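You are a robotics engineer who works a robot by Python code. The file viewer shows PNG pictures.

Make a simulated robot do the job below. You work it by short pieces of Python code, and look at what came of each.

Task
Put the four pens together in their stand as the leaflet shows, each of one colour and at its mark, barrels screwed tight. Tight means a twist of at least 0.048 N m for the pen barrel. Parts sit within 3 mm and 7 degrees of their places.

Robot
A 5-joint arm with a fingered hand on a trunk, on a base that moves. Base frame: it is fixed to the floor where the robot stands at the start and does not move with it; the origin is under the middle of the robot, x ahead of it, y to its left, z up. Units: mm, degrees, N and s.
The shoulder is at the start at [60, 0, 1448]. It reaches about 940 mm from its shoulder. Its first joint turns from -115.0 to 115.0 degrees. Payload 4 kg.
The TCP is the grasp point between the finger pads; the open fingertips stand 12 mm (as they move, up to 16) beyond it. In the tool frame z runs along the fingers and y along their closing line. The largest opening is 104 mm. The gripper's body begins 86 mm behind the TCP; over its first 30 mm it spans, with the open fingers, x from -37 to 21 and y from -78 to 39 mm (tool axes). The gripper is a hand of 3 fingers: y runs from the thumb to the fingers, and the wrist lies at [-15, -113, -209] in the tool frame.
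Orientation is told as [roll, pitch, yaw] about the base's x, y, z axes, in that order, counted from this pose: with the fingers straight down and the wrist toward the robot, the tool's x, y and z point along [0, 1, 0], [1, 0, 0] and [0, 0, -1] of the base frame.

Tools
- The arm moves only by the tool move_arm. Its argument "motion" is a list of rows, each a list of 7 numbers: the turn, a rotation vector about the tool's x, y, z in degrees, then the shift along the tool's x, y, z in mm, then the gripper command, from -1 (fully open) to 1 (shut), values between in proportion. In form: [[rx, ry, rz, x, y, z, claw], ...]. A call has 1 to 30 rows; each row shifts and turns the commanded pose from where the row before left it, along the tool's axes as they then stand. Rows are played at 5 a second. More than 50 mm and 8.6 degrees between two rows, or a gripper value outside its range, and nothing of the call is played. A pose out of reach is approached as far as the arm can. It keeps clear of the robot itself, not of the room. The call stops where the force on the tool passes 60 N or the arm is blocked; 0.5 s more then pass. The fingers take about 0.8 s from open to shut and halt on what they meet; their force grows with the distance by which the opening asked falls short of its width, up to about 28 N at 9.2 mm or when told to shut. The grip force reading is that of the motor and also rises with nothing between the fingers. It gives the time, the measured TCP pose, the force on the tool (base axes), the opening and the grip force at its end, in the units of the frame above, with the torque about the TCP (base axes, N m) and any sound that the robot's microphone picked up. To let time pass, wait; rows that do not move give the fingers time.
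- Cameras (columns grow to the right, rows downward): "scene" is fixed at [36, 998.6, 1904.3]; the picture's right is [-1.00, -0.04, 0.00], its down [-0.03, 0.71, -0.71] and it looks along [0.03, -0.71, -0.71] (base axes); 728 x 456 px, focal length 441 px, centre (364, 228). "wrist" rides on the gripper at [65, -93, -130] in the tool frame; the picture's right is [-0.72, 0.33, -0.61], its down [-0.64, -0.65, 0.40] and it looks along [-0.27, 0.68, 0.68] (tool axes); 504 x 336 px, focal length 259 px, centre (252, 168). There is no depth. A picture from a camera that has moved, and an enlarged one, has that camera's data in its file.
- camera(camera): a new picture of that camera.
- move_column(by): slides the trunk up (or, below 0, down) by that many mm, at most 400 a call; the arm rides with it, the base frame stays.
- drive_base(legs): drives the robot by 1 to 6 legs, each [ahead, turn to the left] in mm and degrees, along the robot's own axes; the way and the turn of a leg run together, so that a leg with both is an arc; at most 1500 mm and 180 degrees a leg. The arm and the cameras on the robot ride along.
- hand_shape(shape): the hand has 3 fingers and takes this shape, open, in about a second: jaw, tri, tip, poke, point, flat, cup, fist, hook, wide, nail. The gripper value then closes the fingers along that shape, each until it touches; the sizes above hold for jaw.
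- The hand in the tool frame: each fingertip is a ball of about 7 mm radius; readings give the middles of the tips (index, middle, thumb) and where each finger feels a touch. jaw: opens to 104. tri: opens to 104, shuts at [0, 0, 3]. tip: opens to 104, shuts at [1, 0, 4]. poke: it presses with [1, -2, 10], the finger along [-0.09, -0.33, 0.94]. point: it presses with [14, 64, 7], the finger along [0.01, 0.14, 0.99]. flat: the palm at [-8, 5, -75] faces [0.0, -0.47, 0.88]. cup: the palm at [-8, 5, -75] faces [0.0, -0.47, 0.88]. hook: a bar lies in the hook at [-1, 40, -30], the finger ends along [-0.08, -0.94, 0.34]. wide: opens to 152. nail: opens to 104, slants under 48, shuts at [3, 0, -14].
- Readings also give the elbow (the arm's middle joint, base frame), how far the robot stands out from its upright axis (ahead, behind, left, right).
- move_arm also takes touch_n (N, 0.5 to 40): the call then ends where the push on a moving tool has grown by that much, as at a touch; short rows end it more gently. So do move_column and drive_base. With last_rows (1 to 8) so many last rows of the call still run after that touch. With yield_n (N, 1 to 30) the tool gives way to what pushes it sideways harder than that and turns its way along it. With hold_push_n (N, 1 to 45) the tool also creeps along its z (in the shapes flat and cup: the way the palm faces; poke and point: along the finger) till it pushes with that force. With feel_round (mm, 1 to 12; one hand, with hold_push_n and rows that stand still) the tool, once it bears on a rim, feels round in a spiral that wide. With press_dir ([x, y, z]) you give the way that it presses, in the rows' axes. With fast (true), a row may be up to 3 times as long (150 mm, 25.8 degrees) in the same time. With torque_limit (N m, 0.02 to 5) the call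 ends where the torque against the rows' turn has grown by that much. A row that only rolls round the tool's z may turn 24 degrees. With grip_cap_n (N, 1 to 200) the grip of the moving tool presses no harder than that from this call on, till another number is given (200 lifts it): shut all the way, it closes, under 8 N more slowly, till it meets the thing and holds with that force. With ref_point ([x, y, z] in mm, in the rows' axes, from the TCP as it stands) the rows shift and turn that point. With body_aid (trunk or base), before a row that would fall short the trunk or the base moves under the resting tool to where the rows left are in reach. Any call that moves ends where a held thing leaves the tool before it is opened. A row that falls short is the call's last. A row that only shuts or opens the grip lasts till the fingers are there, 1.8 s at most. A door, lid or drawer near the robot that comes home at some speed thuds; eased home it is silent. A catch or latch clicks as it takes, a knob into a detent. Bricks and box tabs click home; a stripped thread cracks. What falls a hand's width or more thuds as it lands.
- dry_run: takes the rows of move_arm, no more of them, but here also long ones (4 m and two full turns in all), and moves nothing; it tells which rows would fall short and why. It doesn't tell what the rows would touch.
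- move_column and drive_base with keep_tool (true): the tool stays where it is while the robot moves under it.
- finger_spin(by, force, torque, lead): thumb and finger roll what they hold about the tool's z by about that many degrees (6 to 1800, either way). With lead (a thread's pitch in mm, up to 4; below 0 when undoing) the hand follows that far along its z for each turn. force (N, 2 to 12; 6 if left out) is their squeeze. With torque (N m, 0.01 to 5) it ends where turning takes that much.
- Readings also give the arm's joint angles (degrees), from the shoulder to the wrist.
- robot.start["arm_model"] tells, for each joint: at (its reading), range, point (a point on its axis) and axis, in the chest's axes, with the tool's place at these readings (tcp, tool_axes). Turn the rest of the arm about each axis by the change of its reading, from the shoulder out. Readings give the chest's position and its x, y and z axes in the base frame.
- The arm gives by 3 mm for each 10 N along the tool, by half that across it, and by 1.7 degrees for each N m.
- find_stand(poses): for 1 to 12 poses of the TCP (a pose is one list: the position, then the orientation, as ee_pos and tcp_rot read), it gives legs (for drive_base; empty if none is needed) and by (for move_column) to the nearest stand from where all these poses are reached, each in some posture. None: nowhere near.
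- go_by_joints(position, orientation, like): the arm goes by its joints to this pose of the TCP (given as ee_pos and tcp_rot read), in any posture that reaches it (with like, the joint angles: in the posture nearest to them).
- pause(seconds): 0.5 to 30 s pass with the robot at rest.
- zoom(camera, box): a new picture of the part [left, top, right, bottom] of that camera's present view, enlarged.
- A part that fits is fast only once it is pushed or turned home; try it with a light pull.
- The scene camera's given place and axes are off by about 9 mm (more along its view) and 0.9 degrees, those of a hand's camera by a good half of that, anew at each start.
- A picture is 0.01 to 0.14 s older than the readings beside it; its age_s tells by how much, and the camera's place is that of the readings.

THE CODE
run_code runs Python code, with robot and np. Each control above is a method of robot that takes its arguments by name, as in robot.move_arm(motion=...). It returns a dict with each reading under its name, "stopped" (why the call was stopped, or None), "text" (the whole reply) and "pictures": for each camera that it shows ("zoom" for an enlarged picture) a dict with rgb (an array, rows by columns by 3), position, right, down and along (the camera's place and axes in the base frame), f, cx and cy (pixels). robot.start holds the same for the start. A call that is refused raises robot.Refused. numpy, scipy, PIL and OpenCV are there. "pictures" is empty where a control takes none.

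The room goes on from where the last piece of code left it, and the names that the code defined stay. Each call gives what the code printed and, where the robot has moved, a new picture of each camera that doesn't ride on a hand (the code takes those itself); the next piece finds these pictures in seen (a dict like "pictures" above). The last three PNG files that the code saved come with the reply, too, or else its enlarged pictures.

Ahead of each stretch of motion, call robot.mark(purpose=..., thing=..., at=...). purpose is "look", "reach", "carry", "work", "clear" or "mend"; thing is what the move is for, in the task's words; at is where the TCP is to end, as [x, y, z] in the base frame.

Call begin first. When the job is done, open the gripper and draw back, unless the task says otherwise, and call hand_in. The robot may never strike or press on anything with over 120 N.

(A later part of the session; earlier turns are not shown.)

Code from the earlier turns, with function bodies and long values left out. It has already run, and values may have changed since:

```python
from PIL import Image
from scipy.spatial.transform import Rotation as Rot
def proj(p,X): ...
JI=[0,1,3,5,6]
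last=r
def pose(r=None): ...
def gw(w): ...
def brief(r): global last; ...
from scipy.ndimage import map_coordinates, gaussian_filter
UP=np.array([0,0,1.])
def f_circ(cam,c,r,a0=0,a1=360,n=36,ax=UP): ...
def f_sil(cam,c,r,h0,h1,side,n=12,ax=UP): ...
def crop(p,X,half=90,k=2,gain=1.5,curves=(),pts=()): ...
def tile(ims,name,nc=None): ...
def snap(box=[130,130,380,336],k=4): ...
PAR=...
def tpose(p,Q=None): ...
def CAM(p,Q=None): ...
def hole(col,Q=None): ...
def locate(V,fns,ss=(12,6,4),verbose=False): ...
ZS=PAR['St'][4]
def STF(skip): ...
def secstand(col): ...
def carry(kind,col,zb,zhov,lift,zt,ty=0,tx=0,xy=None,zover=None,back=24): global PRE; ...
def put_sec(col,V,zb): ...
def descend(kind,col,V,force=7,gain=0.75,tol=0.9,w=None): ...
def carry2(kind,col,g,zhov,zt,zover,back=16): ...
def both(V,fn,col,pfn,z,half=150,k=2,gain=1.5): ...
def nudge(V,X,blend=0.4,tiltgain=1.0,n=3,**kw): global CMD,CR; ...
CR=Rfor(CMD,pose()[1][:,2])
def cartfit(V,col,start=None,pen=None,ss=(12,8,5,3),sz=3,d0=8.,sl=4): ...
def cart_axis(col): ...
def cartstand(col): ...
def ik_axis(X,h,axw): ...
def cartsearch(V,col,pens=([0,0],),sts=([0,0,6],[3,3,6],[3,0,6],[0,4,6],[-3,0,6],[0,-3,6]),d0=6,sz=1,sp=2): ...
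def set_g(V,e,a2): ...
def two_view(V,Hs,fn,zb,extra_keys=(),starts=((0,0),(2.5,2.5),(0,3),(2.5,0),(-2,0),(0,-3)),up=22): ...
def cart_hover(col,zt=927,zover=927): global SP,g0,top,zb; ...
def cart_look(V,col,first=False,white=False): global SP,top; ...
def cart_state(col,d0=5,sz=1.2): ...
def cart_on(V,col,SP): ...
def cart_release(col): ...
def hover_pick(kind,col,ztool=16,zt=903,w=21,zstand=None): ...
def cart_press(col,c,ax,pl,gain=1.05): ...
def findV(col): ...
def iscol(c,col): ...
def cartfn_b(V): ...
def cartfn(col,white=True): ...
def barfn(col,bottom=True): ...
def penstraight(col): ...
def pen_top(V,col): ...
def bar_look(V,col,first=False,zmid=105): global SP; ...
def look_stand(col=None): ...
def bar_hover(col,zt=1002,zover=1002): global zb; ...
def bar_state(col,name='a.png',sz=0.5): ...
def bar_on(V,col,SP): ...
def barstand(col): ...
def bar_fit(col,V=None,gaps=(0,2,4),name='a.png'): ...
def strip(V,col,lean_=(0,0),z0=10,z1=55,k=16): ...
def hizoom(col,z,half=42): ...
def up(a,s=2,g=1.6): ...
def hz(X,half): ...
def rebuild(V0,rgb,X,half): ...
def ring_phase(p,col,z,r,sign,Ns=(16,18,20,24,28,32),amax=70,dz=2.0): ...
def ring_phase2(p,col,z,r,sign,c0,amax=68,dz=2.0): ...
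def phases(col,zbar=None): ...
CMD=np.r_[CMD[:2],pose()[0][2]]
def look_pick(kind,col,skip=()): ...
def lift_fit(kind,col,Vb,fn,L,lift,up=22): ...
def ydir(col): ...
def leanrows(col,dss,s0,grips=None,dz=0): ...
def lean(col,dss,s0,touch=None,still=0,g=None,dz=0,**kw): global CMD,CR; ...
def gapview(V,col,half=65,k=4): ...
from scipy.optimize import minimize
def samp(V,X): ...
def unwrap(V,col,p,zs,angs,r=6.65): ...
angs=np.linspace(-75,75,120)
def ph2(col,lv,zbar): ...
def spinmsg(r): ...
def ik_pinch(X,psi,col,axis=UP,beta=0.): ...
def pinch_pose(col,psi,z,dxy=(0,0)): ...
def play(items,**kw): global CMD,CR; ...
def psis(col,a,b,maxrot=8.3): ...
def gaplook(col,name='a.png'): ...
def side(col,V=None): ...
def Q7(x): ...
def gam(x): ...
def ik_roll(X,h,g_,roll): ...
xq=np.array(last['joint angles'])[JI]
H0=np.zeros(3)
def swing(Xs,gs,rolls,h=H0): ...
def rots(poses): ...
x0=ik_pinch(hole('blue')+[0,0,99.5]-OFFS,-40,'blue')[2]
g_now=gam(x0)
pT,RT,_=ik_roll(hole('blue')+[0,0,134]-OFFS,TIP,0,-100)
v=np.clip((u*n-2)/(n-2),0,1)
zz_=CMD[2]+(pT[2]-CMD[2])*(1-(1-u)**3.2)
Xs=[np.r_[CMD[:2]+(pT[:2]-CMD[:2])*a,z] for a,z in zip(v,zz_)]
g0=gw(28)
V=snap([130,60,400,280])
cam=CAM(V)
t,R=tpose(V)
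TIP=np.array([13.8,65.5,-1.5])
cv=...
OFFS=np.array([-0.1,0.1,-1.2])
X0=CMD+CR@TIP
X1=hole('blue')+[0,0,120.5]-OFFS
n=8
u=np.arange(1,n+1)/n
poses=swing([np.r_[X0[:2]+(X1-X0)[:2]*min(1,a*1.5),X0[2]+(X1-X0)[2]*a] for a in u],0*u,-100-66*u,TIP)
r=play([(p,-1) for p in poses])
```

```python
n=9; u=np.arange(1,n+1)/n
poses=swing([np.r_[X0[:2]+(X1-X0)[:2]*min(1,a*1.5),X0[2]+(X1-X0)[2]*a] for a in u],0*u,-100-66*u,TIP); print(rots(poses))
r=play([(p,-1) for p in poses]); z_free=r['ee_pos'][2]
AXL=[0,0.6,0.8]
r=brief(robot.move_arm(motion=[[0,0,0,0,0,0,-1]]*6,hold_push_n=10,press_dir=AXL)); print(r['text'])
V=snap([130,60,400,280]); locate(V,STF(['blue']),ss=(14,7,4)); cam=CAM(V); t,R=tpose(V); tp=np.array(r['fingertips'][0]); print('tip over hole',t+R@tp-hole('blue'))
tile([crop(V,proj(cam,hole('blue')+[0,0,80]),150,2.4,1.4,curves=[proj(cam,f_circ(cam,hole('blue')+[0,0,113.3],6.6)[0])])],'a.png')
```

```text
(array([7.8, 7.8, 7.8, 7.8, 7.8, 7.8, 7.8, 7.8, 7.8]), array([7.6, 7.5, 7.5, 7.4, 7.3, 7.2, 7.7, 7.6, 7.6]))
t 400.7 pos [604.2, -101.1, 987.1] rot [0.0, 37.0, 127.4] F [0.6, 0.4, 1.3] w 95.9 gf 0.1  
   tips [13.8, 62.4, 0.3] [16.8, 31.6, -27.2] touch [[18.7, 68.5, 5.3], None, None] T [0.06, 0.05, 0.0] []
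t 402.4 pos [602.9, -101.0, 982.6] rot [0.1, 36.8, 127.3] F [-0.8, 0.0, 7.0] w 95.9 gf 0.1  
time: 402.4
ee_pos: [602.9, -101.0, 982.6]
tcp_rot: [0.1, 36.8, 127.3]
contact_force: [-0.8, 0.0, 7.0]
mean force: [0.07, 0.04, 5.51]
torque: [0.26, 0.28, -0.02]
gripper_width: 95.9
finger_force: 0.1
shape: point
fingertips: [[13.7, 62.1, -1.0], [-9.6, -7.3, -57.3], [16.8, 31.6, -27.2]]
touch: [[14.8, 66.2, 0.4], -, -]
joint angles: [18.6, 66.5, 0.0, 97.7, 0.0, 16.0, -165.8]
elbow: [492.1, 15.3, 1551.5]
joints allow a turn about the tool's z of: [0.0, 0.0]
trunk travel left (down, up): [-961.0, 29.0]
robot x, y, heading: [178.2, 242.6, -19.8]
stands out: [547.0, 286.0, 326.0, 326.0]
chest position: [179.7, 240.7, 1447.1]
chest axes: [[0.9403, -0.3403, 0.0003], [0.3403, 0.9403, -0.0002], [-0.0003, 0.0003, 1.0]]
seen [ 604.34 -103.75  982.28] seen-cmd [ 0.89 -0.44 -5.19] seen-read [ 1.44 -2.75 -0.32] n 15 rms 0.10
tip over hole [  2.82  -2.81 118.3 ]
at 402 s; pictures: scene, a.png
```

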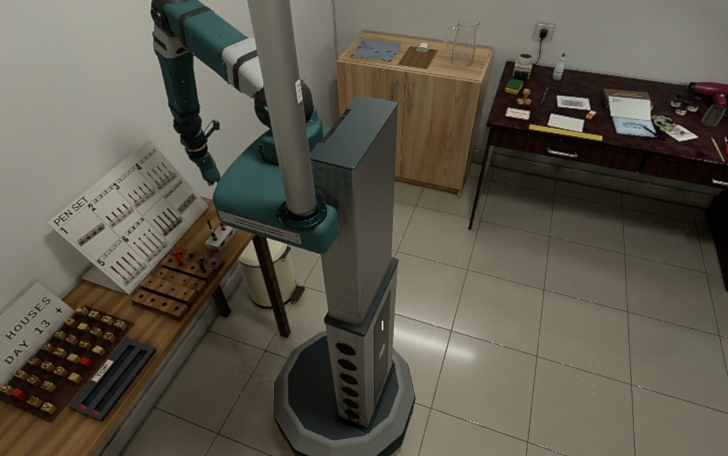

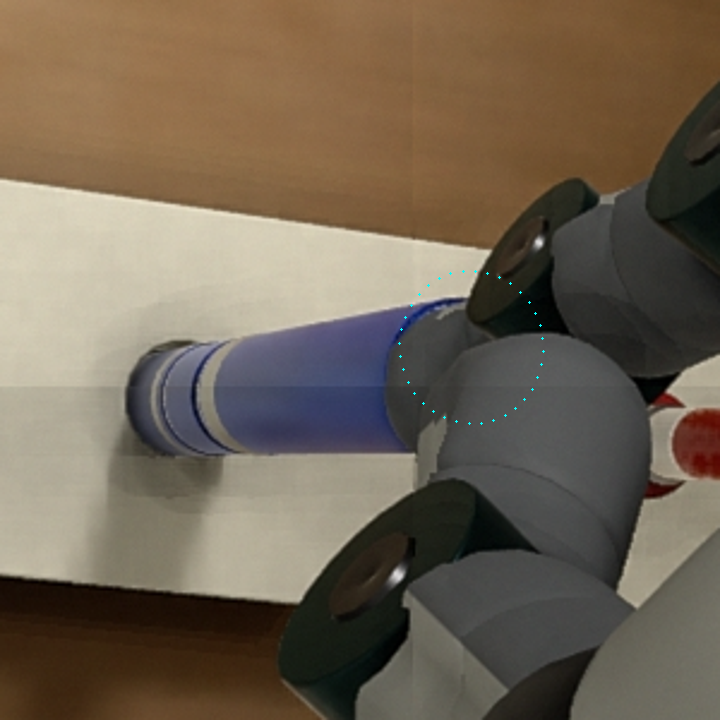

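```python
AXV=np.array([0,.6,.8])
def twist(r,tp=None):
    p,R=pose(r); tp=np.array(r['fingertips'][0]) if tp is None else tp; F=np.array(r.get('mean force',r['contact_force'])); T=np.array(r['torque'])
    return T[2]-np.cross(R@tp/1000,np.array(r['contact_force']))[2],T[2]-np.cross(R@tp/1000,F)[2]
def rollrows(n,deg,shift=None,R=None):
    rows=[]; Rr=R.copy() if R is not None else None
    for i in range(n):
        d=np.zeros(3)
        if shift is not None and i<3: d=Rr.T@np.array(shift)/3
        rows.append([float(x) for x in np.r_[AXV*deg/n,d,-1]])
        if Rr is not None: Rr=Rr@Rot.from_rotvec(np.radians(AXV*deg/n)).as_matrix()
    return rows
def rep(r):
    p,R=pose(r); tp=np.array(r['fingertips'][0]); print('   tip',tp,'over hole',p+R@tp-hole(COL),'roll',r['joint angles'][6],'meanF',r.get('mean force'),'T',r['torque'],'twist %.3f %.3f'%twist(r),'touch',r.get('touch',[None])[0] if r.get('touch') else None,[l for l in r['text'].split('\n') if 'hear' in l])
COL='blue'; TIPL=[13.7,62.1,-1.0]
robot.mark(purpose='work',thing='blue pen barrel',at=(hole('blue')+[52,0,154]).tolist())
r1=robot.move_arm(motion=rollrows(24,200,[-2.0,1.7,0],R),hold_push_n=10,press_dir=AXL,ref_point=TIPL)
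r2=robot.move_arm(motion=rollrows(16,132)+[[0,0,0,0,0,0,-1]]*3,hold_push_n=10,press_dir=AXL,ref_point=TIPL) if not r1['stopped'] else r1
for r in(r1,r2): brief(r); rep(r)
Vp=V; V=snap([130,60,400,280]); locate(V,STF(['blue']),ss=(14,7,4)); cam=CAM(V); t,R=tpose(V); tp=np.array(r['fingertips'][0]); print('tip over hole',t+R@tp-hole('blue'))
tile([crop(V_,proj(CAM(V_),hole('blue')+[0,0,60]),110,3,1.4) for V_ in(Vp,V)],'a.png')
```

```text
t 407.7 pos [534.1, -25.7, 981.0] rot [0.9, 35.6, -71.7] F [-0.2, -0.1, 9.0] w 95.9 gf 0.0  
   tip [13.6 62.4 -1.3] over hole [  3.09  -1.19 118.36] roll 28.1 meanF None T [-0.42, -0.25, -0.03] twist -0.018 -0.018 touch [13.4, 66.1, 1.3] []
t 411.7 pos [610.9, -76.8, 980.7] rot [-0.1, 36.8, 155.3] F [0.9, -0.1, 8.7] w 0.1 gf 0.1  
   tip [14.2 62.3 -0.6] over hole [ -0.78   0.55 116.3 ] roll 167.0 meanF [-0.38, 0.25, 8.83] T [0.07, 0.46, 0.0] twist 0.002 0.010 touch [13.5, 64.6, 2.2] []
seen [611.27 -77.74 980.96] seen-cmd [ 7.82 25.57 -6.51] seen-read [ 0.37 -0.94  0.26] n 6 rms 0.36
tip over hole [ -0.44  -0.46 116.59]
at 412 s; pictures: scene, a.png
```

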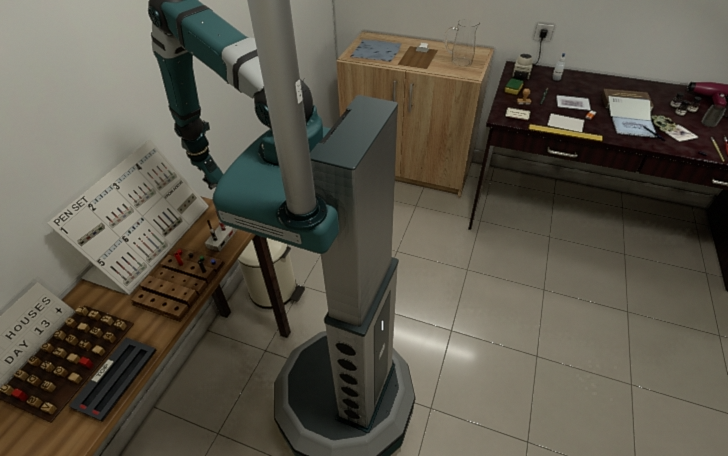

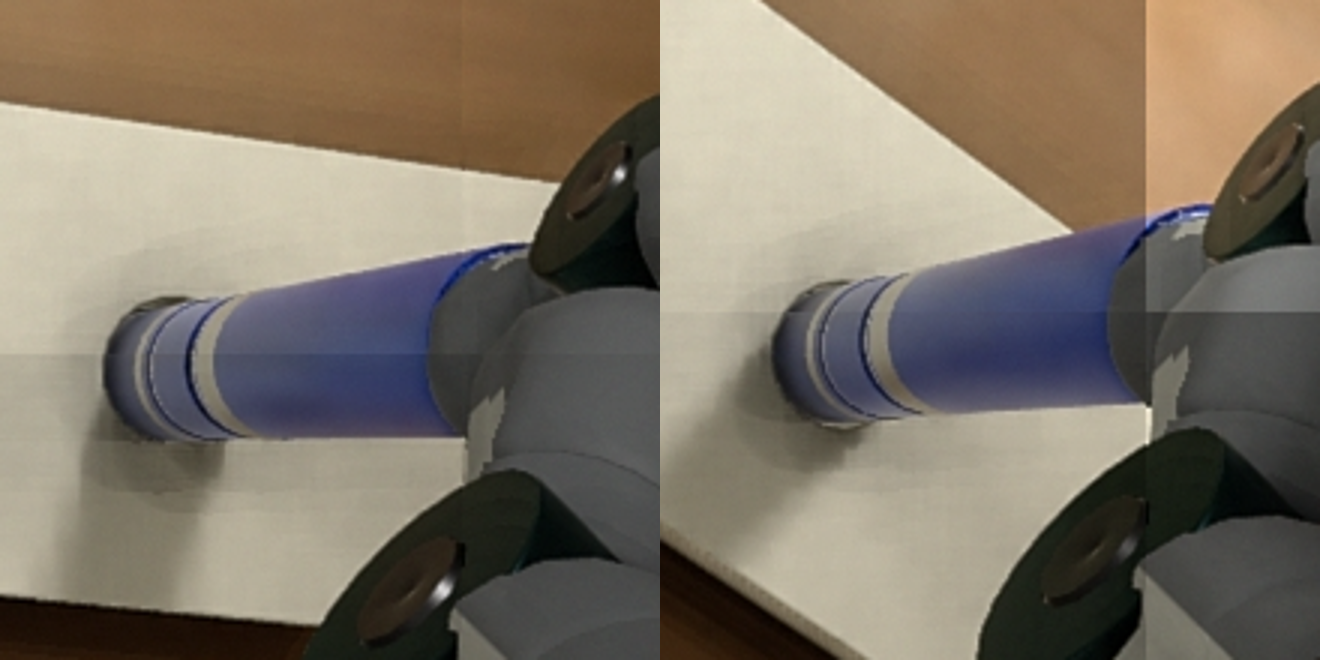

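```python
z=hz(hole('blue')+[0,0,30],12)
zs=np.arange(8,56,1/20.); ims=[]
for V_,p in((Vp,(0.5,-0.5,1.2,-1.2)),(V,(0,0,0,0))):
    ims.append(np.clip(unwrap(V_,'blue',np.array(p),zs,angs)*1.7,0,255).astype(np.uint8))
Image.fromarray(np.vstack(ims)).resize((1440,480)).save('a.png')
tile([up(z['rgb'],2,1.6)],'b.png')
```

```text
at 412 s; pictures: a.png, b.png
```

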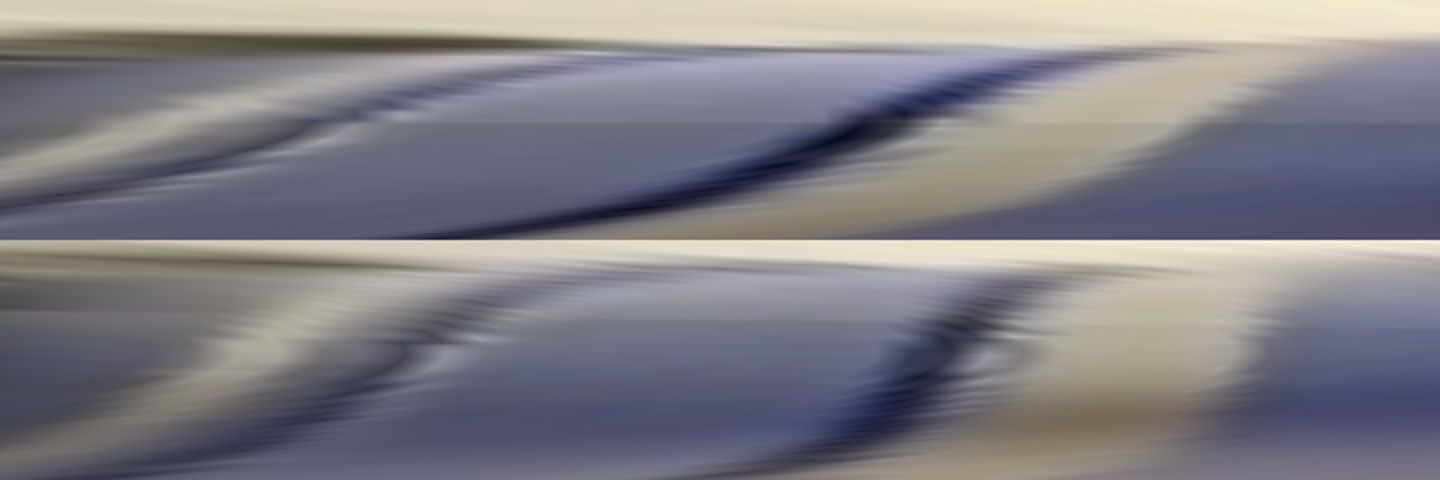

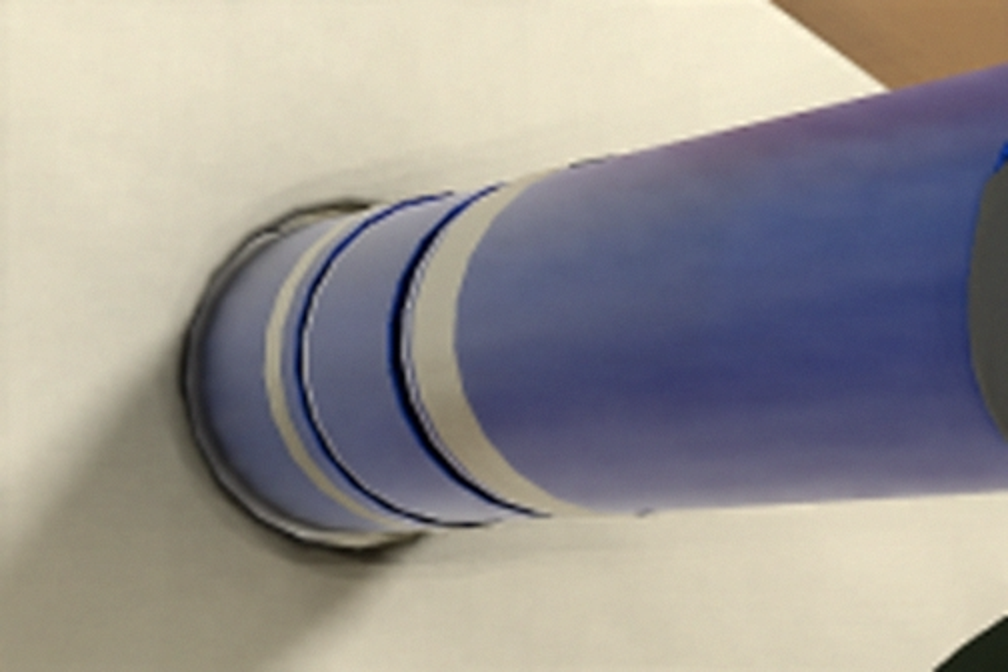

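```python
def axrow(deg,down): return [float(x) for x in np.r_[AXV*deg,AXV*down,-1]]
r=brief(robot.move_arm(motion=[axrow(0,-5),axrow(0,-6)],ref_point=TIPL)); rep(r)
V=snap([130,60,400,280]); z2=hz(hole('blue')+[0,0,30],12)
tile([up(z2['rgb'],1.3,1.6),crop(V,proj(CAM(V),hole('blue')+[0,0,70]),130,1.7,1.4)],'a.png')
```

```text
t 412.7 pos [611.2, -76.9, 988.9] rot [0.1, 37.3, 155.6] F [0.3, 0.5, 0.0] w 0.1 gf 0.1  
   tip [12.5 64.3 -0.6] over hole [ -1.     2.26 122.89] roll 166.9 meanF None T [-0.01, 0.0, 0.02] twist 0.049 0.049 touch None []
at 413 s; pictures: scene, a.png
```

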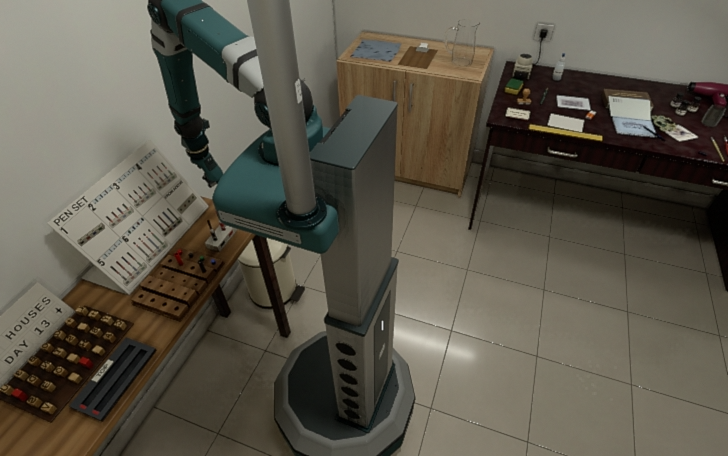

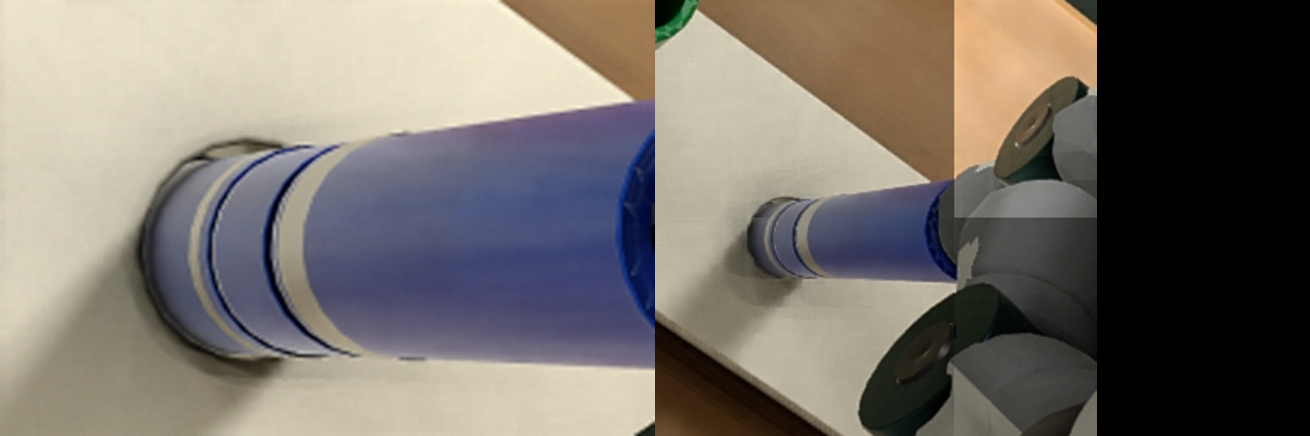

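```python
def unwind(deg=332,lift=0,down=4,shift=None,R=None):
    n=int(np.ceil(deg/24.5)); rows=[]
    if lift: rows+=[axrow(0,-lift*.6),axrow(0,-lift*.4)]
    Rr=R.copy() if R is not None else None
    for i in range(n):
        row=axrow(-deg/n,0)
        if shift is not None:
            row[3:6]=[float(x) for x in np.array(row[3:6])+Rr.T@np.array(shift)/n]; Rr=Rr@Rot.from_rotvec(np.radians(-AXV*deg/n)).as_matrix()
        rows.append(row)
    rows+=[axrow(0,0),axrow(0,down)]
    r=brief(robot.move_arm(motion=rows,ref_point=TIPL,fast=True)); rep(r); return r
def turn(P,deg=332,pre=4,post=3,**kw):
    n=int(np.ceil(deg/8.4)); rows=[axrow(0,0)]*pre+[axrow(deg/n,0)]*n+[axrow(0,0)]*post; out=[]
    for part in([rows] if len(rows)<=30 else [rows[:len(rows)//2+2],rows[len(rows)//2+2:]]):
        out.append(robot.move_arm(motion=part,hold_push_n=P,press_dir=AXL,ref_point=TIPL,**kw))
        if out[-1]['stopped']: break
    for r in out: brief(r); rep(r)
    return out[-1]
def gapz(col):
    V=snap([200,100,320,200]); V['fns']=[]; PAR['e%d'%V['i']]=np.zeros(6); return hz(hole(col)+[0,0,30],12)
TIPL=[13.7,62.5,-0.9]
r=unwind(332); r=turn(10)
z3=gapz('blue'); tile([up(z['rgb'],1.3,1.6),up(z3['rgb'],1.3,1.6)],'a.png')
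```

```text
t 416.6 pos [600.9, -101.4, 984.3] rot [0.0, 37.1, 127.5] F [0.2, 0.4, -0.2] w 96.1 gf 0.0  
   tip [13.2 62.8  0.4] over hole [ -0.03  -0.63 118.56] roll -166.0 meanF None T [-0.02, -0.01, -0.01] twist 0.013 0.013 touch None []
t 422.2 pos [515.7, -41.2, 979.8] rot [0.0, 35.5, -46.8] F [-0.2, -0.3, 6.7] w 0.0 gf 0.0  
   tip [13.8 63.3 -1.2] over hole [  1.41  -0.57 116.48] roll 1.4 meanF None T [-0.16, -0.32, 0.03] twist 0.049 0.049 touch [14.5, 65.4, 0.8] []
t 427.1 pos [611.6, -78.1, 980.1] rot [-0.1, 36.9, 155.5] F [0.2, 0.1, 11.5] w 95.9 gf 0.1  
   tip [13.9 61.8 -0.1] over hole [  0.72  -0.98 115.51] roll 166.8 meanF [-0.27, -0.2, 9.42] T [0.13, 0.68, 0.01] twist 0.017 -0.002 touch [14.3, 66.3, 1.1] []
at 427 s; pictures: scene, a.png
```

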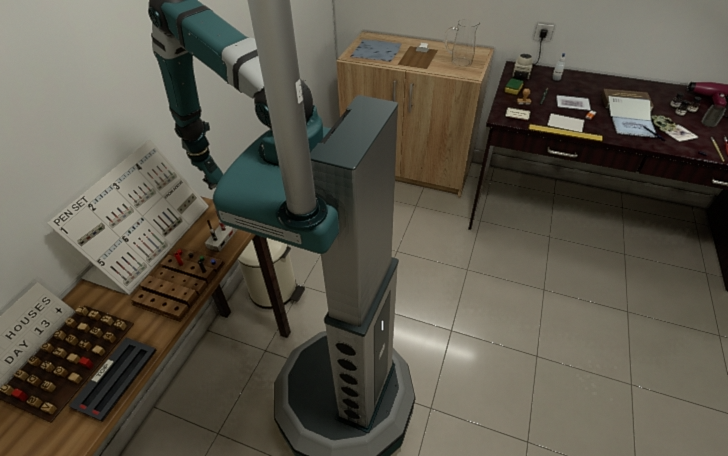

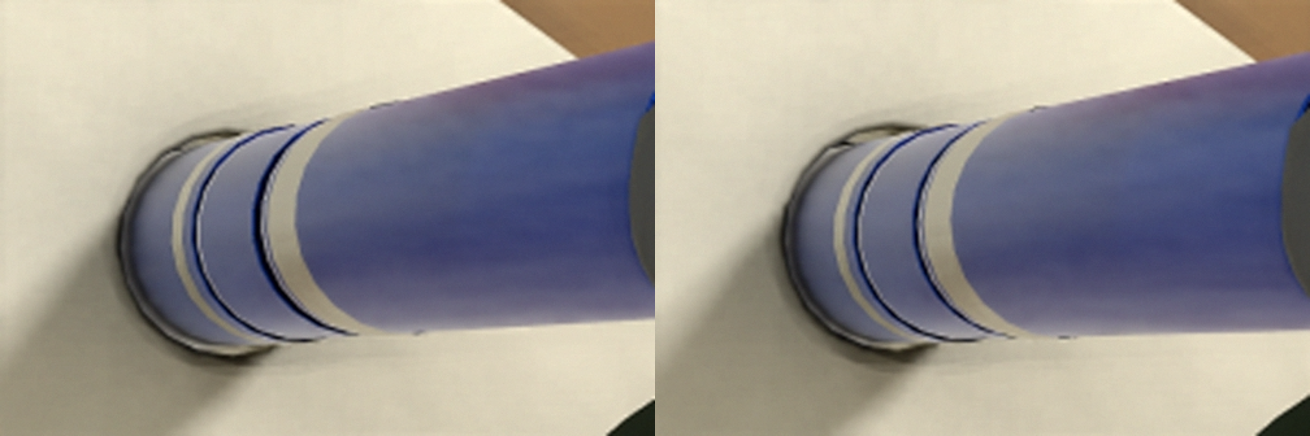

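```python
def prof(zp,col,name=None):
    """profile along the pen's near side, self-centred"""
    c=hole(col).copy(); d=zp['position']-c; d[2]=0; d/=np.linalg.norm(d); e=np.cross(UP,d); zs_=np.arange(8,56,0.04); a=np.radians(np.linspace(-50,50,61)); best=None
    def get(o,l):
        X=c+zs_[None,:,None]*UP+(o+l*(zs_-30))[None,:,None]*e+6.6*(np.cos(a)[:,None,None]*d+np.sin(a)[:,None,None]*e); uv=proj(zp,X.reshape(-1,3))
        return np.stack([map_coordinates(zp['rgb'][...,k].astype(float),[uv[:,1]-.5,uv[:,0]-.5],order=1) for k in range(3)],-1).reshape(len(a),len(zs_),3)
    def sc(x): p=get(x[0],x[1]/30).mean(0); return -(np.diff(gaussian_filter(p,(2,0)),axis=0)**2).sum()
    x=min((minimize(sc,[o,0],method='Nelder-Mead',options=dict(initial_simplex=[[o,0],[o+.4,0],[o,.4]],xatol=.02,fatol=.05)) for o in(-1.2,0,1.2)),key=lambda r:r.fun).x
    return zs_,get(x[0],x[1]/30)
def profpic(zl,col,name='a.png'):
    ims=[]
    for zp in zl:
        zs_,A_=prof(zp,col); p=A_[15:46].mean(0); im=np.vstack([np.clip(A_*1.7,0,255),np.repeat(np.clip(p[None]*1.7,0,255),30,0)]).astype(np.uint8); ims.append(im)
        lum=p.mean(1); g=gaussian_filter(lum,6,order=1); from scipy.signal import find_peaks
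        up_,_=find_peaks(g,height=0.25); dn,_=find_peaks(-g,height=0.25); print('rise',np.round(zs_[up_],2),'fall',np.round(zs_[dn],2))
    Image.fromarray(np.vstack(ims)).resize((1200,91*2*len(ims))).save(name)
profpic([z,z2,z3],'blue')
```

```text
rise [14.   21.64 40.04 42.04] fall [17.12 20.28 22.92 38.   49.08]
rise [17.52 25.   42.72 44.72] fall [20.56 23.6  26.32 40.6  51.36]
rise [16.04 23.52 40.56 42.4 ] fall [19.08 22.16 24.8  39.24 41.6  49.2 ]
at 427 s; pictures: a.png
```

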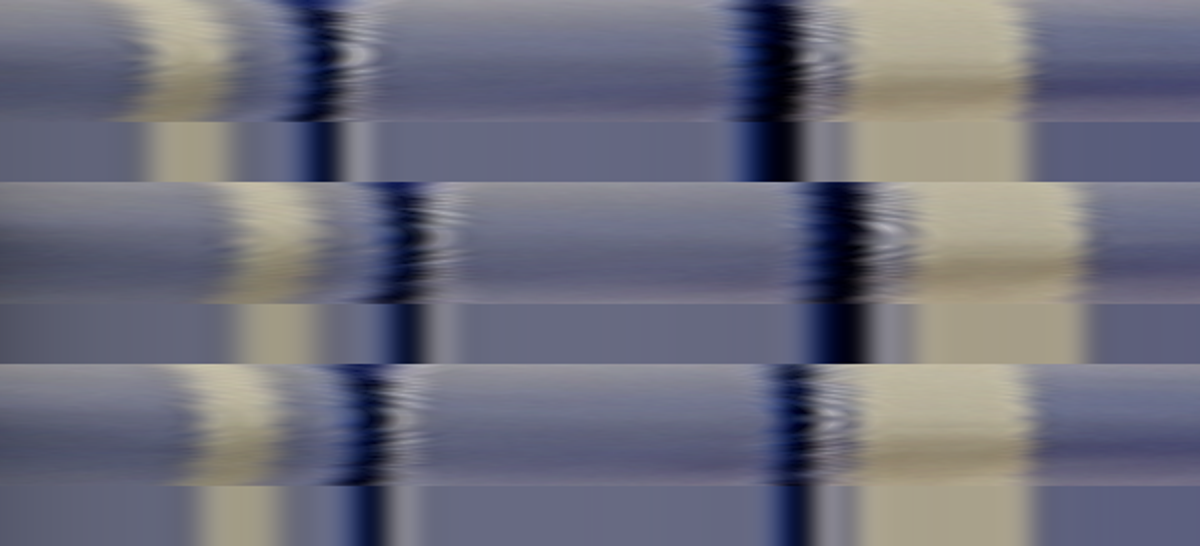

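```python
def meastw(n=5):
    rs=[robot.pause(seconds=0.5) for _ in range(n)]; brief(rs[-1])
    T=np.array([r['torque'] for r in rs]); F=np.array([r.get('mean force',r['contact_force']) for r in rs]); tp=np.mean([r['fingertips'][0] for r in rs],0); R=pose()[1]
    tw=T[:,2]-np.cross(R@tp/1000,F)[:,2]; print('   Tz',T[:,2],'F',F.mean(0),'sdF',F.std(0),'twist',np.round(tw,3),'mean %.3f'%tw.mean()); return tw.mean()
TIPL=[13.8,62.0,-0.9]
r=unwind(332,lift=10,down=8); r=turn(16,pre=5,post=1,torque_limit=0.08)
meastw(5)
z4=gapz('blue'); profpic([z3,z4],'blue')
```

```text
t 431.3 pos [601.8, -97.6, 980.3] rot [0.1, 36.9, 127.3] F [-0.5, 0.6, 7.1] w 95.9 gf 0.0  
   tip [13.4 59.8  0.2] over hole [  2.12   1.49 116.71] roll -165.6 meanF None T [0.25, 0.31, 0.01] twist 0.019 0.019 touch [12.9, 64.9, 1.4] []
t 436.8 pos [514.7, -47.8, 977.1] rot [-0.3, 35.2, -38.6] F [-0.9, 0.8, 12.1] w 0.0 gf 0.0  
   tip [13.4 63.8 -1.2] over hole [  4.21  -1.   113.7 ] roll -7.1 meanF None T [-0.3, -0.63, 0.0] twist -0.019 -0.019 touch [13.6, 67.2, 0.3] []
t 441.5 pos [611.3, -74.8, 977.2] rot [-0.2, 36.2, 155.3] F [0.5, 0.6, 15.4] w 96.0 gf 0.0  
   tip [13.  63.6  0.6] over hole [ -0.52   3.94 111.57] roll 167.1 meanF None T [0.15, 0.81, 0.01] twist 0.046 0.046 touch [12.8, 65.7, 0.8] []
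t 444.2 pos [611.7, -74.2, 977.6] rot [-0.2, 36.1, 155.3] F [0.2, 0.2, 14.5] w 95.9 gf 0.0  
   Tz [-0.02 -0.04 -0.02 -0.01 -0.04] F [ 0.07  0.24 15.15] sdF [0.2  0.14 0.33] twist [ 0.01 -0.03 -0.02  0.01 -0.03] mean -0.013
rise [16.04 23.52 40.56 42.4 ] fall [19.08 22.16 24.8  39.24 41.6  49.2 ]
rise [ 8.52 21.   28.88 46.24 48.16] fall [24.32 27.56 30.16 45.24 47.2  55.48]
at 444 s; pictures: scene, a.png
```

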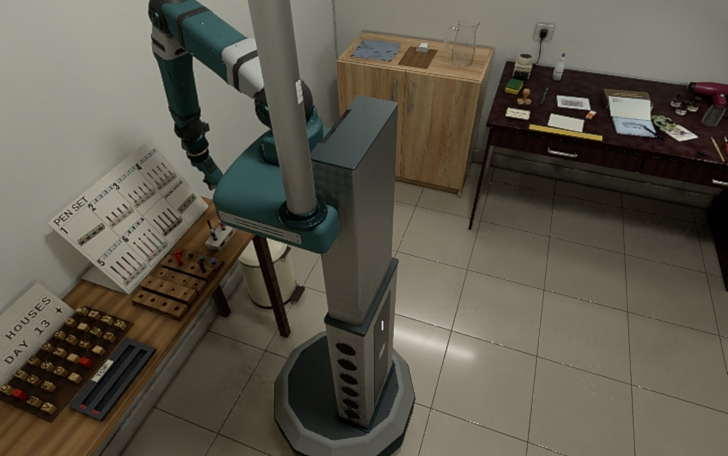

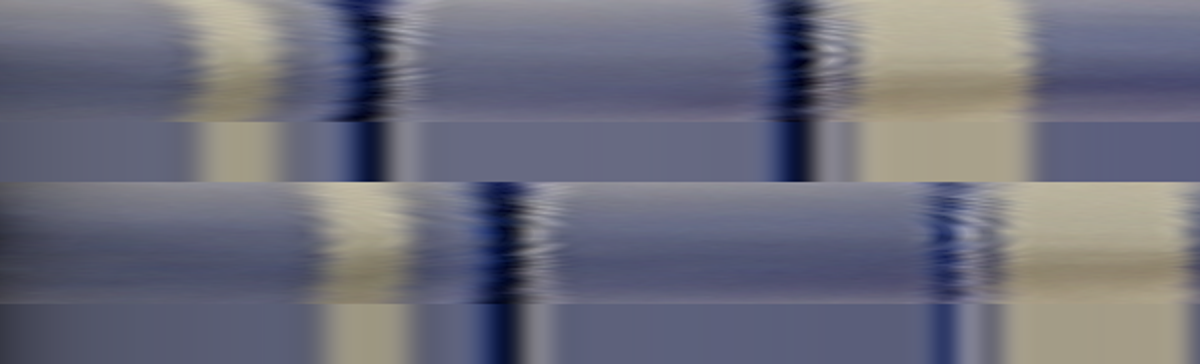

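```python
def leanfit(col,gap=0.0,name='a.png',show_=True):
    V=snap([200,95,320,205]); V['fns']=[]; PAR['e%d'%V['i']]=np.zeros(6); cam=CAM(V); I=V['rgb'].astype(float); H=hole(col)
    def feats(x):
        c=dict(cam); c['position']=cam['position']+[x[0],x[1],0]; top=H+[x[2],x[3],109.7+gap]; bot=H+[x[4],x[5],-21.6]; ax=(top-bot)/np.linalg.norm(top-bot)
        F=[f_circ(c,H,7.5,-85,85,24),f_sil(c,top,6.6,-60,-4,1,14,ax),f_sil(c,top,6.6,-60,-4,-1,14,ax),f_circ(c,top-ax*(75.3-PAR['bd'][1]),6.6,-65,65,16,ax),f_circ(c,bot+ax*(21.6+13.2),6.9,-60,60,10,ax)]
        return c,[(proj(c,f[0]),proj(c,f[0]+f[1]*.1)) for f in F]
    def sc(x,G):
        _,F=feats(x); s=0
        for (uv,u2),w in zip(F,(1.5,1,1,1,.7)):
            n=u2-uv; n/=np.linalg.norm(n,axis=1)[:,None]+1e-9; g=sum(np.stack([map_coordinates(G[k][...,c],[uv[:,1]-.5,uv[:,0]-.5],order=1) for c in range(3)],-1)*n[:,k:k+1] for k in(0,1)); s+=w*np.sqrt(np.linalg.norm(g,axis=1)).sum()
        return -s+0.5*(x[0]**2+x[1]**2)/2+(x[4]**2+x[5]**2)*2
    Gs=[[gaussian_filter(I,(s,s,0),order=o) for o in((0,1,0),(1,0,0))] for s in(3,1.2)]; best=None
    for st in[(0,0),(3,0),(-3,0),(0,3),(0,-3)]:
        x=np.r_[0,0,st,0,0]
        for G in Gs: r_=minimize(sc,x,args=(G,),method='Nelder-Mead',options=dict(initial_simplex=np.vstack([x,x+np.diag([.8,.8,1.2,1.2,.3,.3])]),maxfev=350)); x=r_.x
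        if best is None or r_.fun<best.fun: best=r_
    x=best.x; c,F=feats(x); R=pose()[1]; out=R@np.array([0,.8,-.6]); print('cam shift',x[:2],'top offset',x[2:4],'(outward %.1f, tool x %.1f)'%(x[2:4]@out[:2],x[2:4]@R[:2,0]),'foot',x[4:],'score %.1f'%-best.fun)
    if show_: tile([crop(V,proj(c,H+[0,0,60]),110,3,1.4,curves=[f[0] for f in F])],name)
    return x,c
import time; t0=time.time(); x,cfit=leanfit('blue',0.3); print(time.time()-t0)
def ph3(col,x):
    z=hz(hole(col)+[0,0,30],12); z['position']=z['position']+[x[0],x[1],0]; out=[]
    c=lambda h:hole(col)[:2]+x[4:6]+(x[2:4]-x[4:6])*(h+21.6)/131.3
    for lab,h,r_ in(('cap',13.2,6.9),('bar',34.4+PAR['bd'][1],6.6)):
        cc=np.r_[c(h),ZS+h]; d=z['position']-cc; b=np.degrees(np.arctan2(d[1],d[0])); A_=np.radians(np.arange(-70,70,.5)+b); rs=np.arange(-1.3,1.3,.01)
        X=cc+np.stack([(r_+rs)*np.cos(A_)[:,None],(r_+rs)*np.sin(A_)[:,None],0*rs+0*A_[:,None]],-1); uv=proj(z,X.reshape(-1,3)).reshape(len(A_),len(rs),2)
        ch=gaussian_filter(z['rgb'][...,1 if col=='red' else 0].astype(float),.7); I=map_coordinates(ch,[uv[...,1]-.5,uv[...,0]-.5],order=3); g=gaussian_filter(I,(0,3),order=(0,1))*(1 if lab=='bar' else -1)
        a=A_-np.radians(b); e=rs[g.argmax(1)]; M=np.stack([a**n for n in range(6)],1); w=np.ones(len(a))
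        for _ in range(5): co=np.linalg.lstsq(M*w[:,None],e*w,rcond=None)[0]; res=e-M@co; w=1/np.sqrt(1+(res/.05)**2)
        F=(np.clip(res,-.07,.07)*np.exp(-24j*A_)).mean()*2; out.append('%s r%+.2f a%.3f ph %.1f'%(lab,np.median(e),abs(F),(-np.angle(F)/24*57.3)%15))
    print(' | '.join(out)); return z
ph3('blue',x); ph3('blue',x);
```

```text
cam shift [-1.27 -1.85] top offset [-3.47  2.08] (outward 4.0, tool x -0.4) foot [ 0.1  -0.17] score 389.8
10.684992551803589
cap r-0.07 a0.019 ph 14.4 | bar r-0.11 a0.017 ph 15.0
cap r-0.08 a0.019 ph 14.7 | bar r-0.11 a0.016 ph 14.9
at 444 s; pictures: a.png
```

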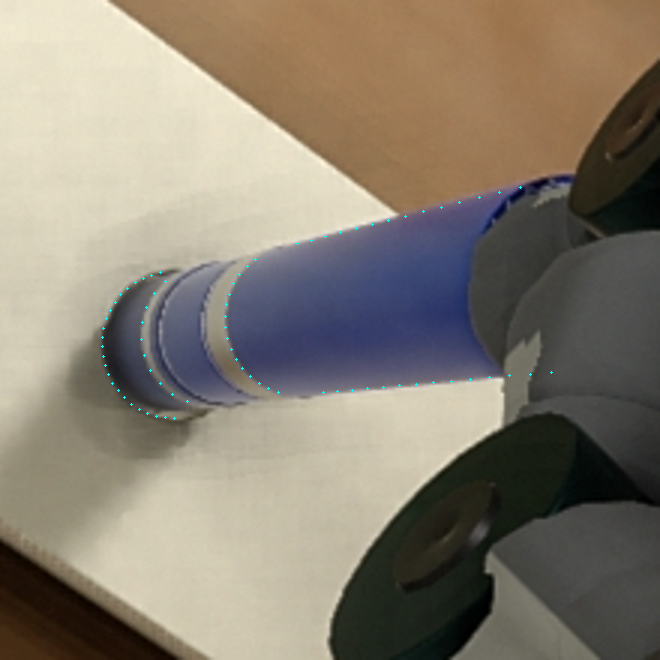

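```python
OUT=np.array([0,.8,-.6]); TIP0=np.array([13.8,62.0,-0.9])
def srow(deg,down,out=0,x=0): return [float(v) for v in np.r_[AXV*deg,AXV*down+OUT*out+np.array([x,0,0]),-1]]
TIPL=(TIP0+2*OUT).tolist()
rows=[srow(0,-7),srow(0,-6,-2)]+[srow(-200/9,0)]*9+[srow(0,0),srow(0,5),srow(0,4)]
r=brief(robot.move_arm(motion=rows,ref_point=TIPL,fast=True)); rep(r)
TIPL=(TIP0+5*OUT).tolist()
r=brief(robot.move_arm(motion=[srow(0,1.5,-.75)]*4+[srow(0,0)]*3,hold_push_n=24,press_dir=AXL,ref_point=TIPL)); rep(r)
x,cfit=leanfit('blue',0.2); ph3('blue',x);
```

```text
t 447.3 pos [509.1, -77.6, 979.9] rot [-0.5, 36.6, -4.9] F [1.1, -1.0, 7.0] w 95.9 gf 0.0  
   tip [14.3 61.4  0.7] over hole [ -1.16   1.73 115.09] roll -41.2 meanF None T [0.09, -0.36, 0.03] twist 0.091 0.091 touch [13.5, 65.7, 1.6] []
t 449.2 pos [508.8, -76.2, 977.8] rot [-1.5, 35.4, -5.6] F [-0.7, 0.7, 26.2] w 95.9 gf 0.1  
   tip [13.  63.1  0.1] over hole [  0.9    1.   113.35] roll -41.2 meanF [-0.6, -0.2, 26.34] T [0.22, -1.28, 0.04] twist -0.002 0.046 touch [12.7, 65.0, 1.5] []
cam shift [-0.44 -0.97] top offset [ 2.7  -1.75] (outward 2.8, tool x -1.5) foot [-0.08 -0.05] score 404.6
cap r-0.17 a0.011 ph 8.2 | bar r-0.10 a0.013 ph 10.0
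at 449 s; pictures: scene, a.png
```

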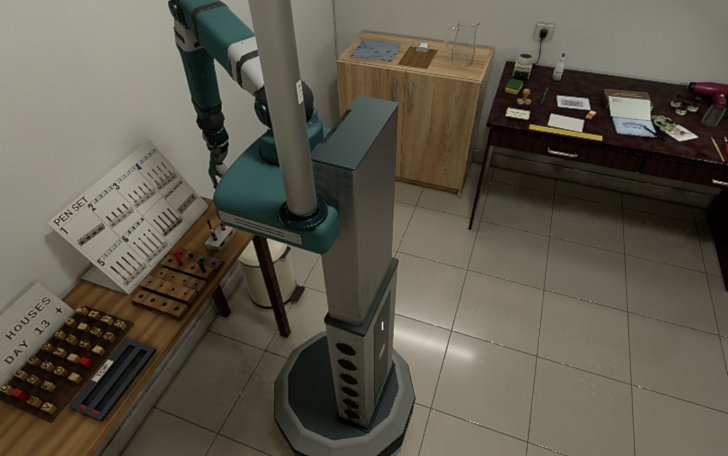

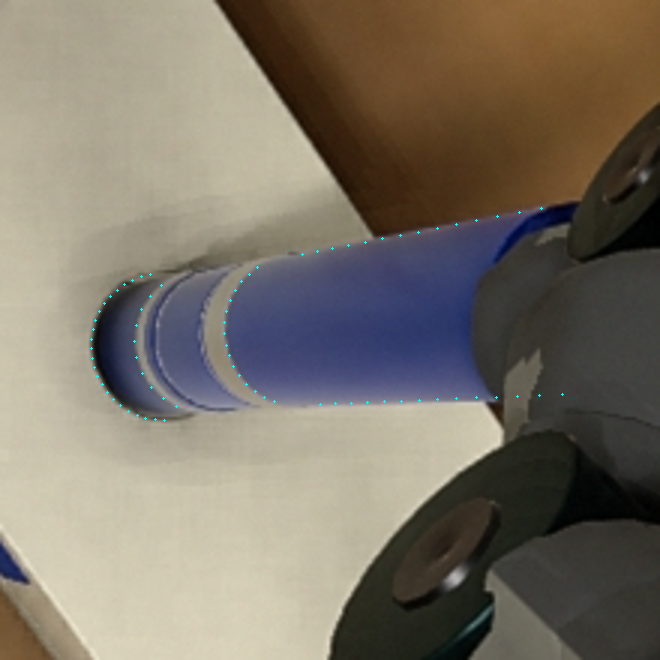

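```python
TIPL=(TIP0+6*OUT).tolist()
rows=[srow(0,0,-1.3,.7)]*2+[srow(3,0)]*2+[srow(6,0)]*2+[srow(8,0)]*12
r=brief(robot.move_arm(motion=rows,hold_push_n=24,press_dir=AXL,ref_point=TIPL,torque_limit=0.065)); rep(r)
x,cfit=leanfit('blue',0.1); z5=ph3('blue',x); profpic([z4,z5],'blue','b.png')
```

```text
t 453.2 pos [573.7, -13.2, 976.1] rot [2.6, 36.4, -116.9] F [-0.5, 0.8, 24.8] w 95.9 gf 0.1  
   tip [13.1 61.   0. ] over hole [  2.89   6.04 112.84] roll 78.4 meanF None T [-1.33, 0.33, 0.02] twist 0.054 0.054 touch [12.0, 65.1, 0.4] []
cam shift [ 0.22 -2.08] top offset [2.18 1.33] (outward -2.2, tool x 1.3) foot [ 0.42 -0.16] score 354.1
cap r-0.79 a0.015 ph 9.6 | bar r-0.06 a0.022 ph 11.5
rise [ 8.52 21.   28.88 46.24 48.16] fall [24.32 27.56 30.16 45.24 47.2  55.48]
rise [ 8.36 14.84 29.88 31.56] fall [10.64 13.4  16.2  28.8  37.84]
at 453 s; pictures: scene, a.png, b.png
```

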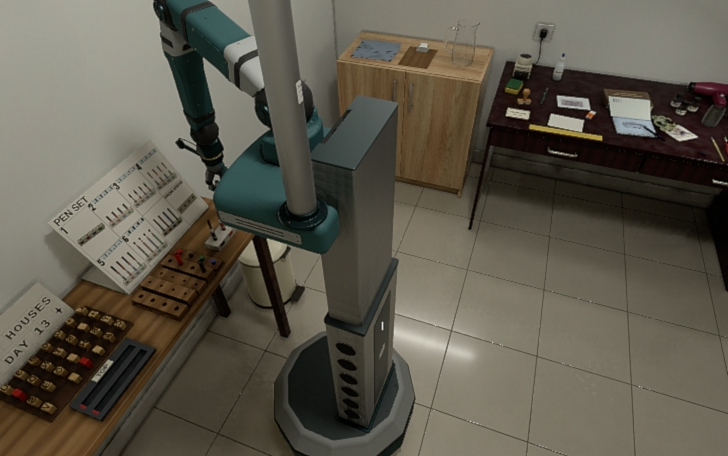

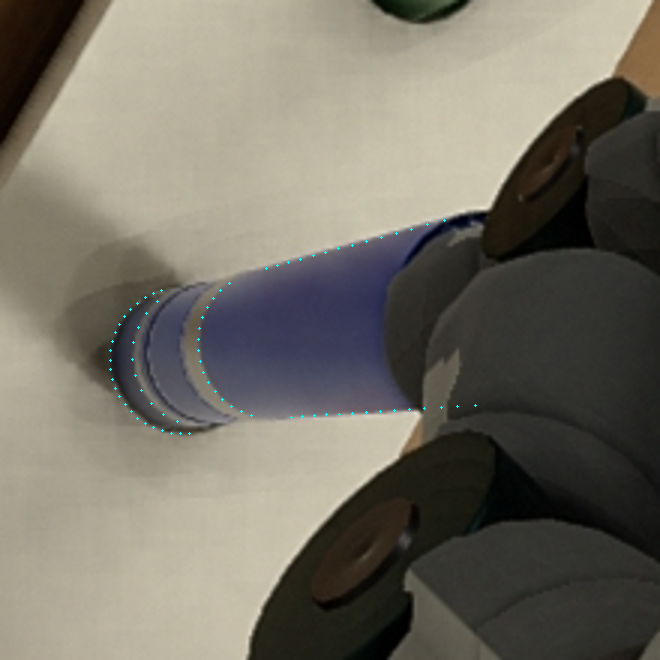

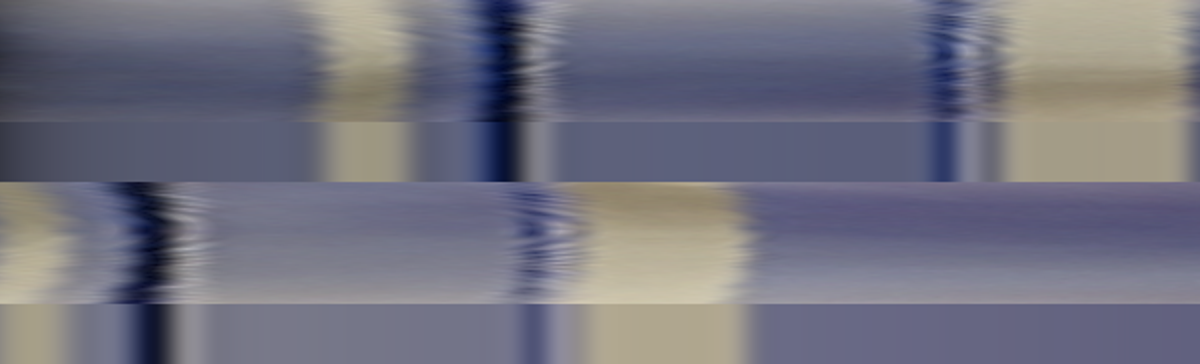

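```python
meastw(5)
r=brief(robot.move_arm(motion=[srow(7,0)]*3,hold_push_n=24,press_dir=AXL,ref_point=TIPL,torque_limit=0.04)); rep(r)
meastw(4)
x,cfit=leanfit('blue',0.1); z5=ph3('blue',x)
```

```text
t 456.0 pos [574.9, -13.5, 977.2] rot [2.4, 36.6, -117.0] F [0.5, 0.9, 25.9] w 0.0 gf 0.0  
   Tz [ 0.02 -0.01 -0.04 -0.01 -0.03] F [-0.12  0.42 25.32] sdF [0.28 0.32 0.34] twist [ 0.05  0.   -0.03 -0.01 -0.03] mean -0.003
t 456.9 pos [579.5, -17.7, 979.6] rot [2.8, 36.8, -122.9] F [-0.3, -0.5, 7.2] w 0.0 gf 0.0 STOP stopped in row 3: the torque grew by the amount asked; the commanded pose is now the measured one
   tip [12.6 65.2 -1.9] over hole [  0.7   -0.32 115.01] roll 85.0 meanF None T [-0.37, 0.16, -0.02] twist -0.014 -0.014 touch [11.5, 69.3, 0.2] []
t 459.2 pos [580.3, -17.5, 978.5] rot [2.4, 36.8, -123.0] F [0.3, -0.5, 7.0] w 0.0 gf 0.0  
   Tz [-0.02  0.02 -0.02  0.01] F [-0.22  0.23  7.08] sdF [0.12 0.15 0.58] twist [-0.01  0.04  0.01  0.02] mean 0.013
cam shift [ 0.03 -1.32] top offset [ 3.63 -1.04] (outward -1.2, tool x 3.6) foot [0.22 0.13] score 352.4
cap r-0.28 a0.004 ph 4.7 | bar r-0.01 a0.020 ph 3.0
at 459 s; pictures: scene, a.png
```

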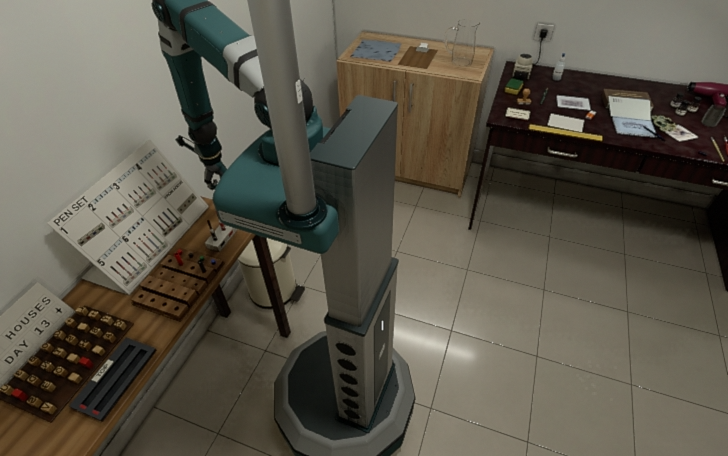

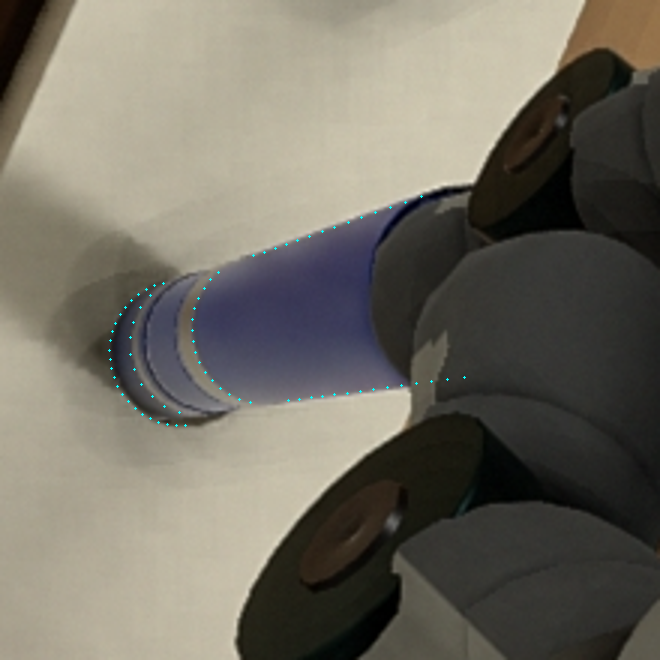

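```python
TIPL=(TIP0+7*OUT).tolist()
r=brief(robot.move_arm(motion=[srow(0,2.0,-1.0,-0.85)]*4+[srow(0,0)]*4,hold_push_n=38,press_dir=AXL,ref_point=TIPL)); rep(r)
x,cfit=leanfit('blue',0.1); z5=ph3('blue',x)
```

```text
t 461.3 pos [580.2, -17.6, 975.1] rot [4.9, 36.5, -121.5] F [2.1, 1.0, 42.2] w 96.0 gf 0.1  
   tip [14.7 57.4  2. ] over hole [  8.85   4.95 112.82] roll 84.7 meanF [0.65, 0.67, 38.98] T [-1.97, 0.39, 0.06] twist -0.027 0.037 touch [13.9, 60.0, 2.0] []
cam shift [ 0.88 -2.52] top offset [ 3.21 -7.  ] (outward 4.0, tool x 6.6) foot [-0.27  0.67] score 363.1
cap r-0.36 a0.008 ph 0.0 | bar r+0.00 a0.025 ph 5.9
at 462 s; pictures: scene, a.png
```

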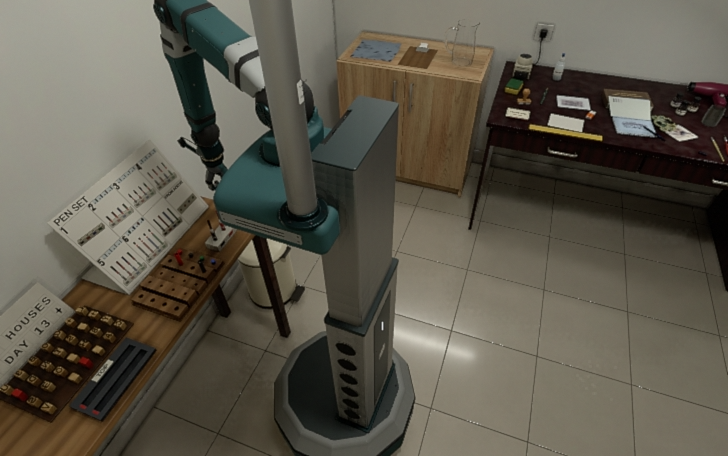

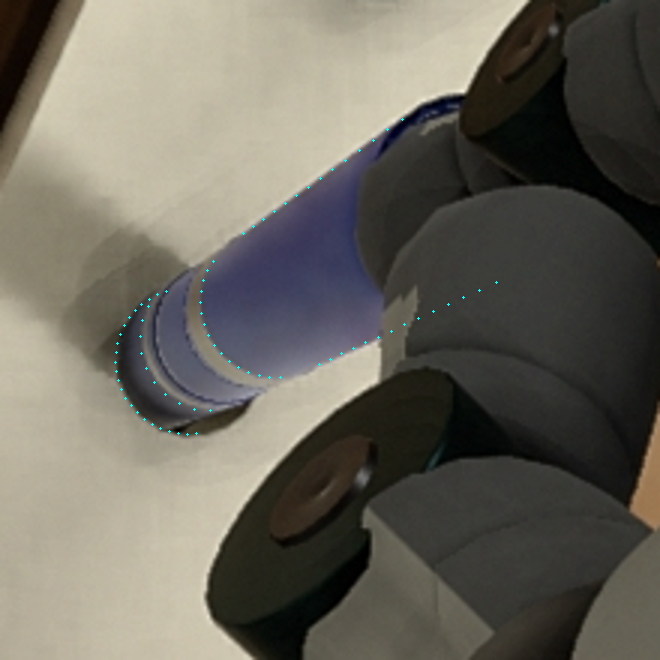

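```python
r=brief(robot.move_arm(motion=[srow(0,0,-1.1,-2.0)]*3+[srow(8,0)]*5+[srow(0,0)]*3,hold_push_n=38,press_dir=AXL,ref_point=TIPL)); rep(r)
x,cfit=leanfit('blue',0.1); z5=ph3('blue',x)
```

```text
t 464.4 pos [602.5, -35.8, 972.4] rot [0.2, 37.2, -164.4] F [-4.2, -1.9, 32.8] w 0.0 gf 0.0  
   tip [10.1 66.1 -1.7] over hole [ -6.62   9.3  106.27] roll 127.4 meanF [-1.7, -1.87, 30.09] T [-1.06, 2.04, -0.06] twist -0.052 -0.111 touch [10.8, 67.0, -4.3] []
cam shift [-0.19 -1.34] top offset [-3.32  4.64] (outward 2.0, tool x -5.4) foot [-0.92  0.87] score 320.5
cap r-0.35 a0.013 ph 2.0 | bar r+0.19 a0.013 ph 4.3
at 464 s; pictures: scene, a.png
```

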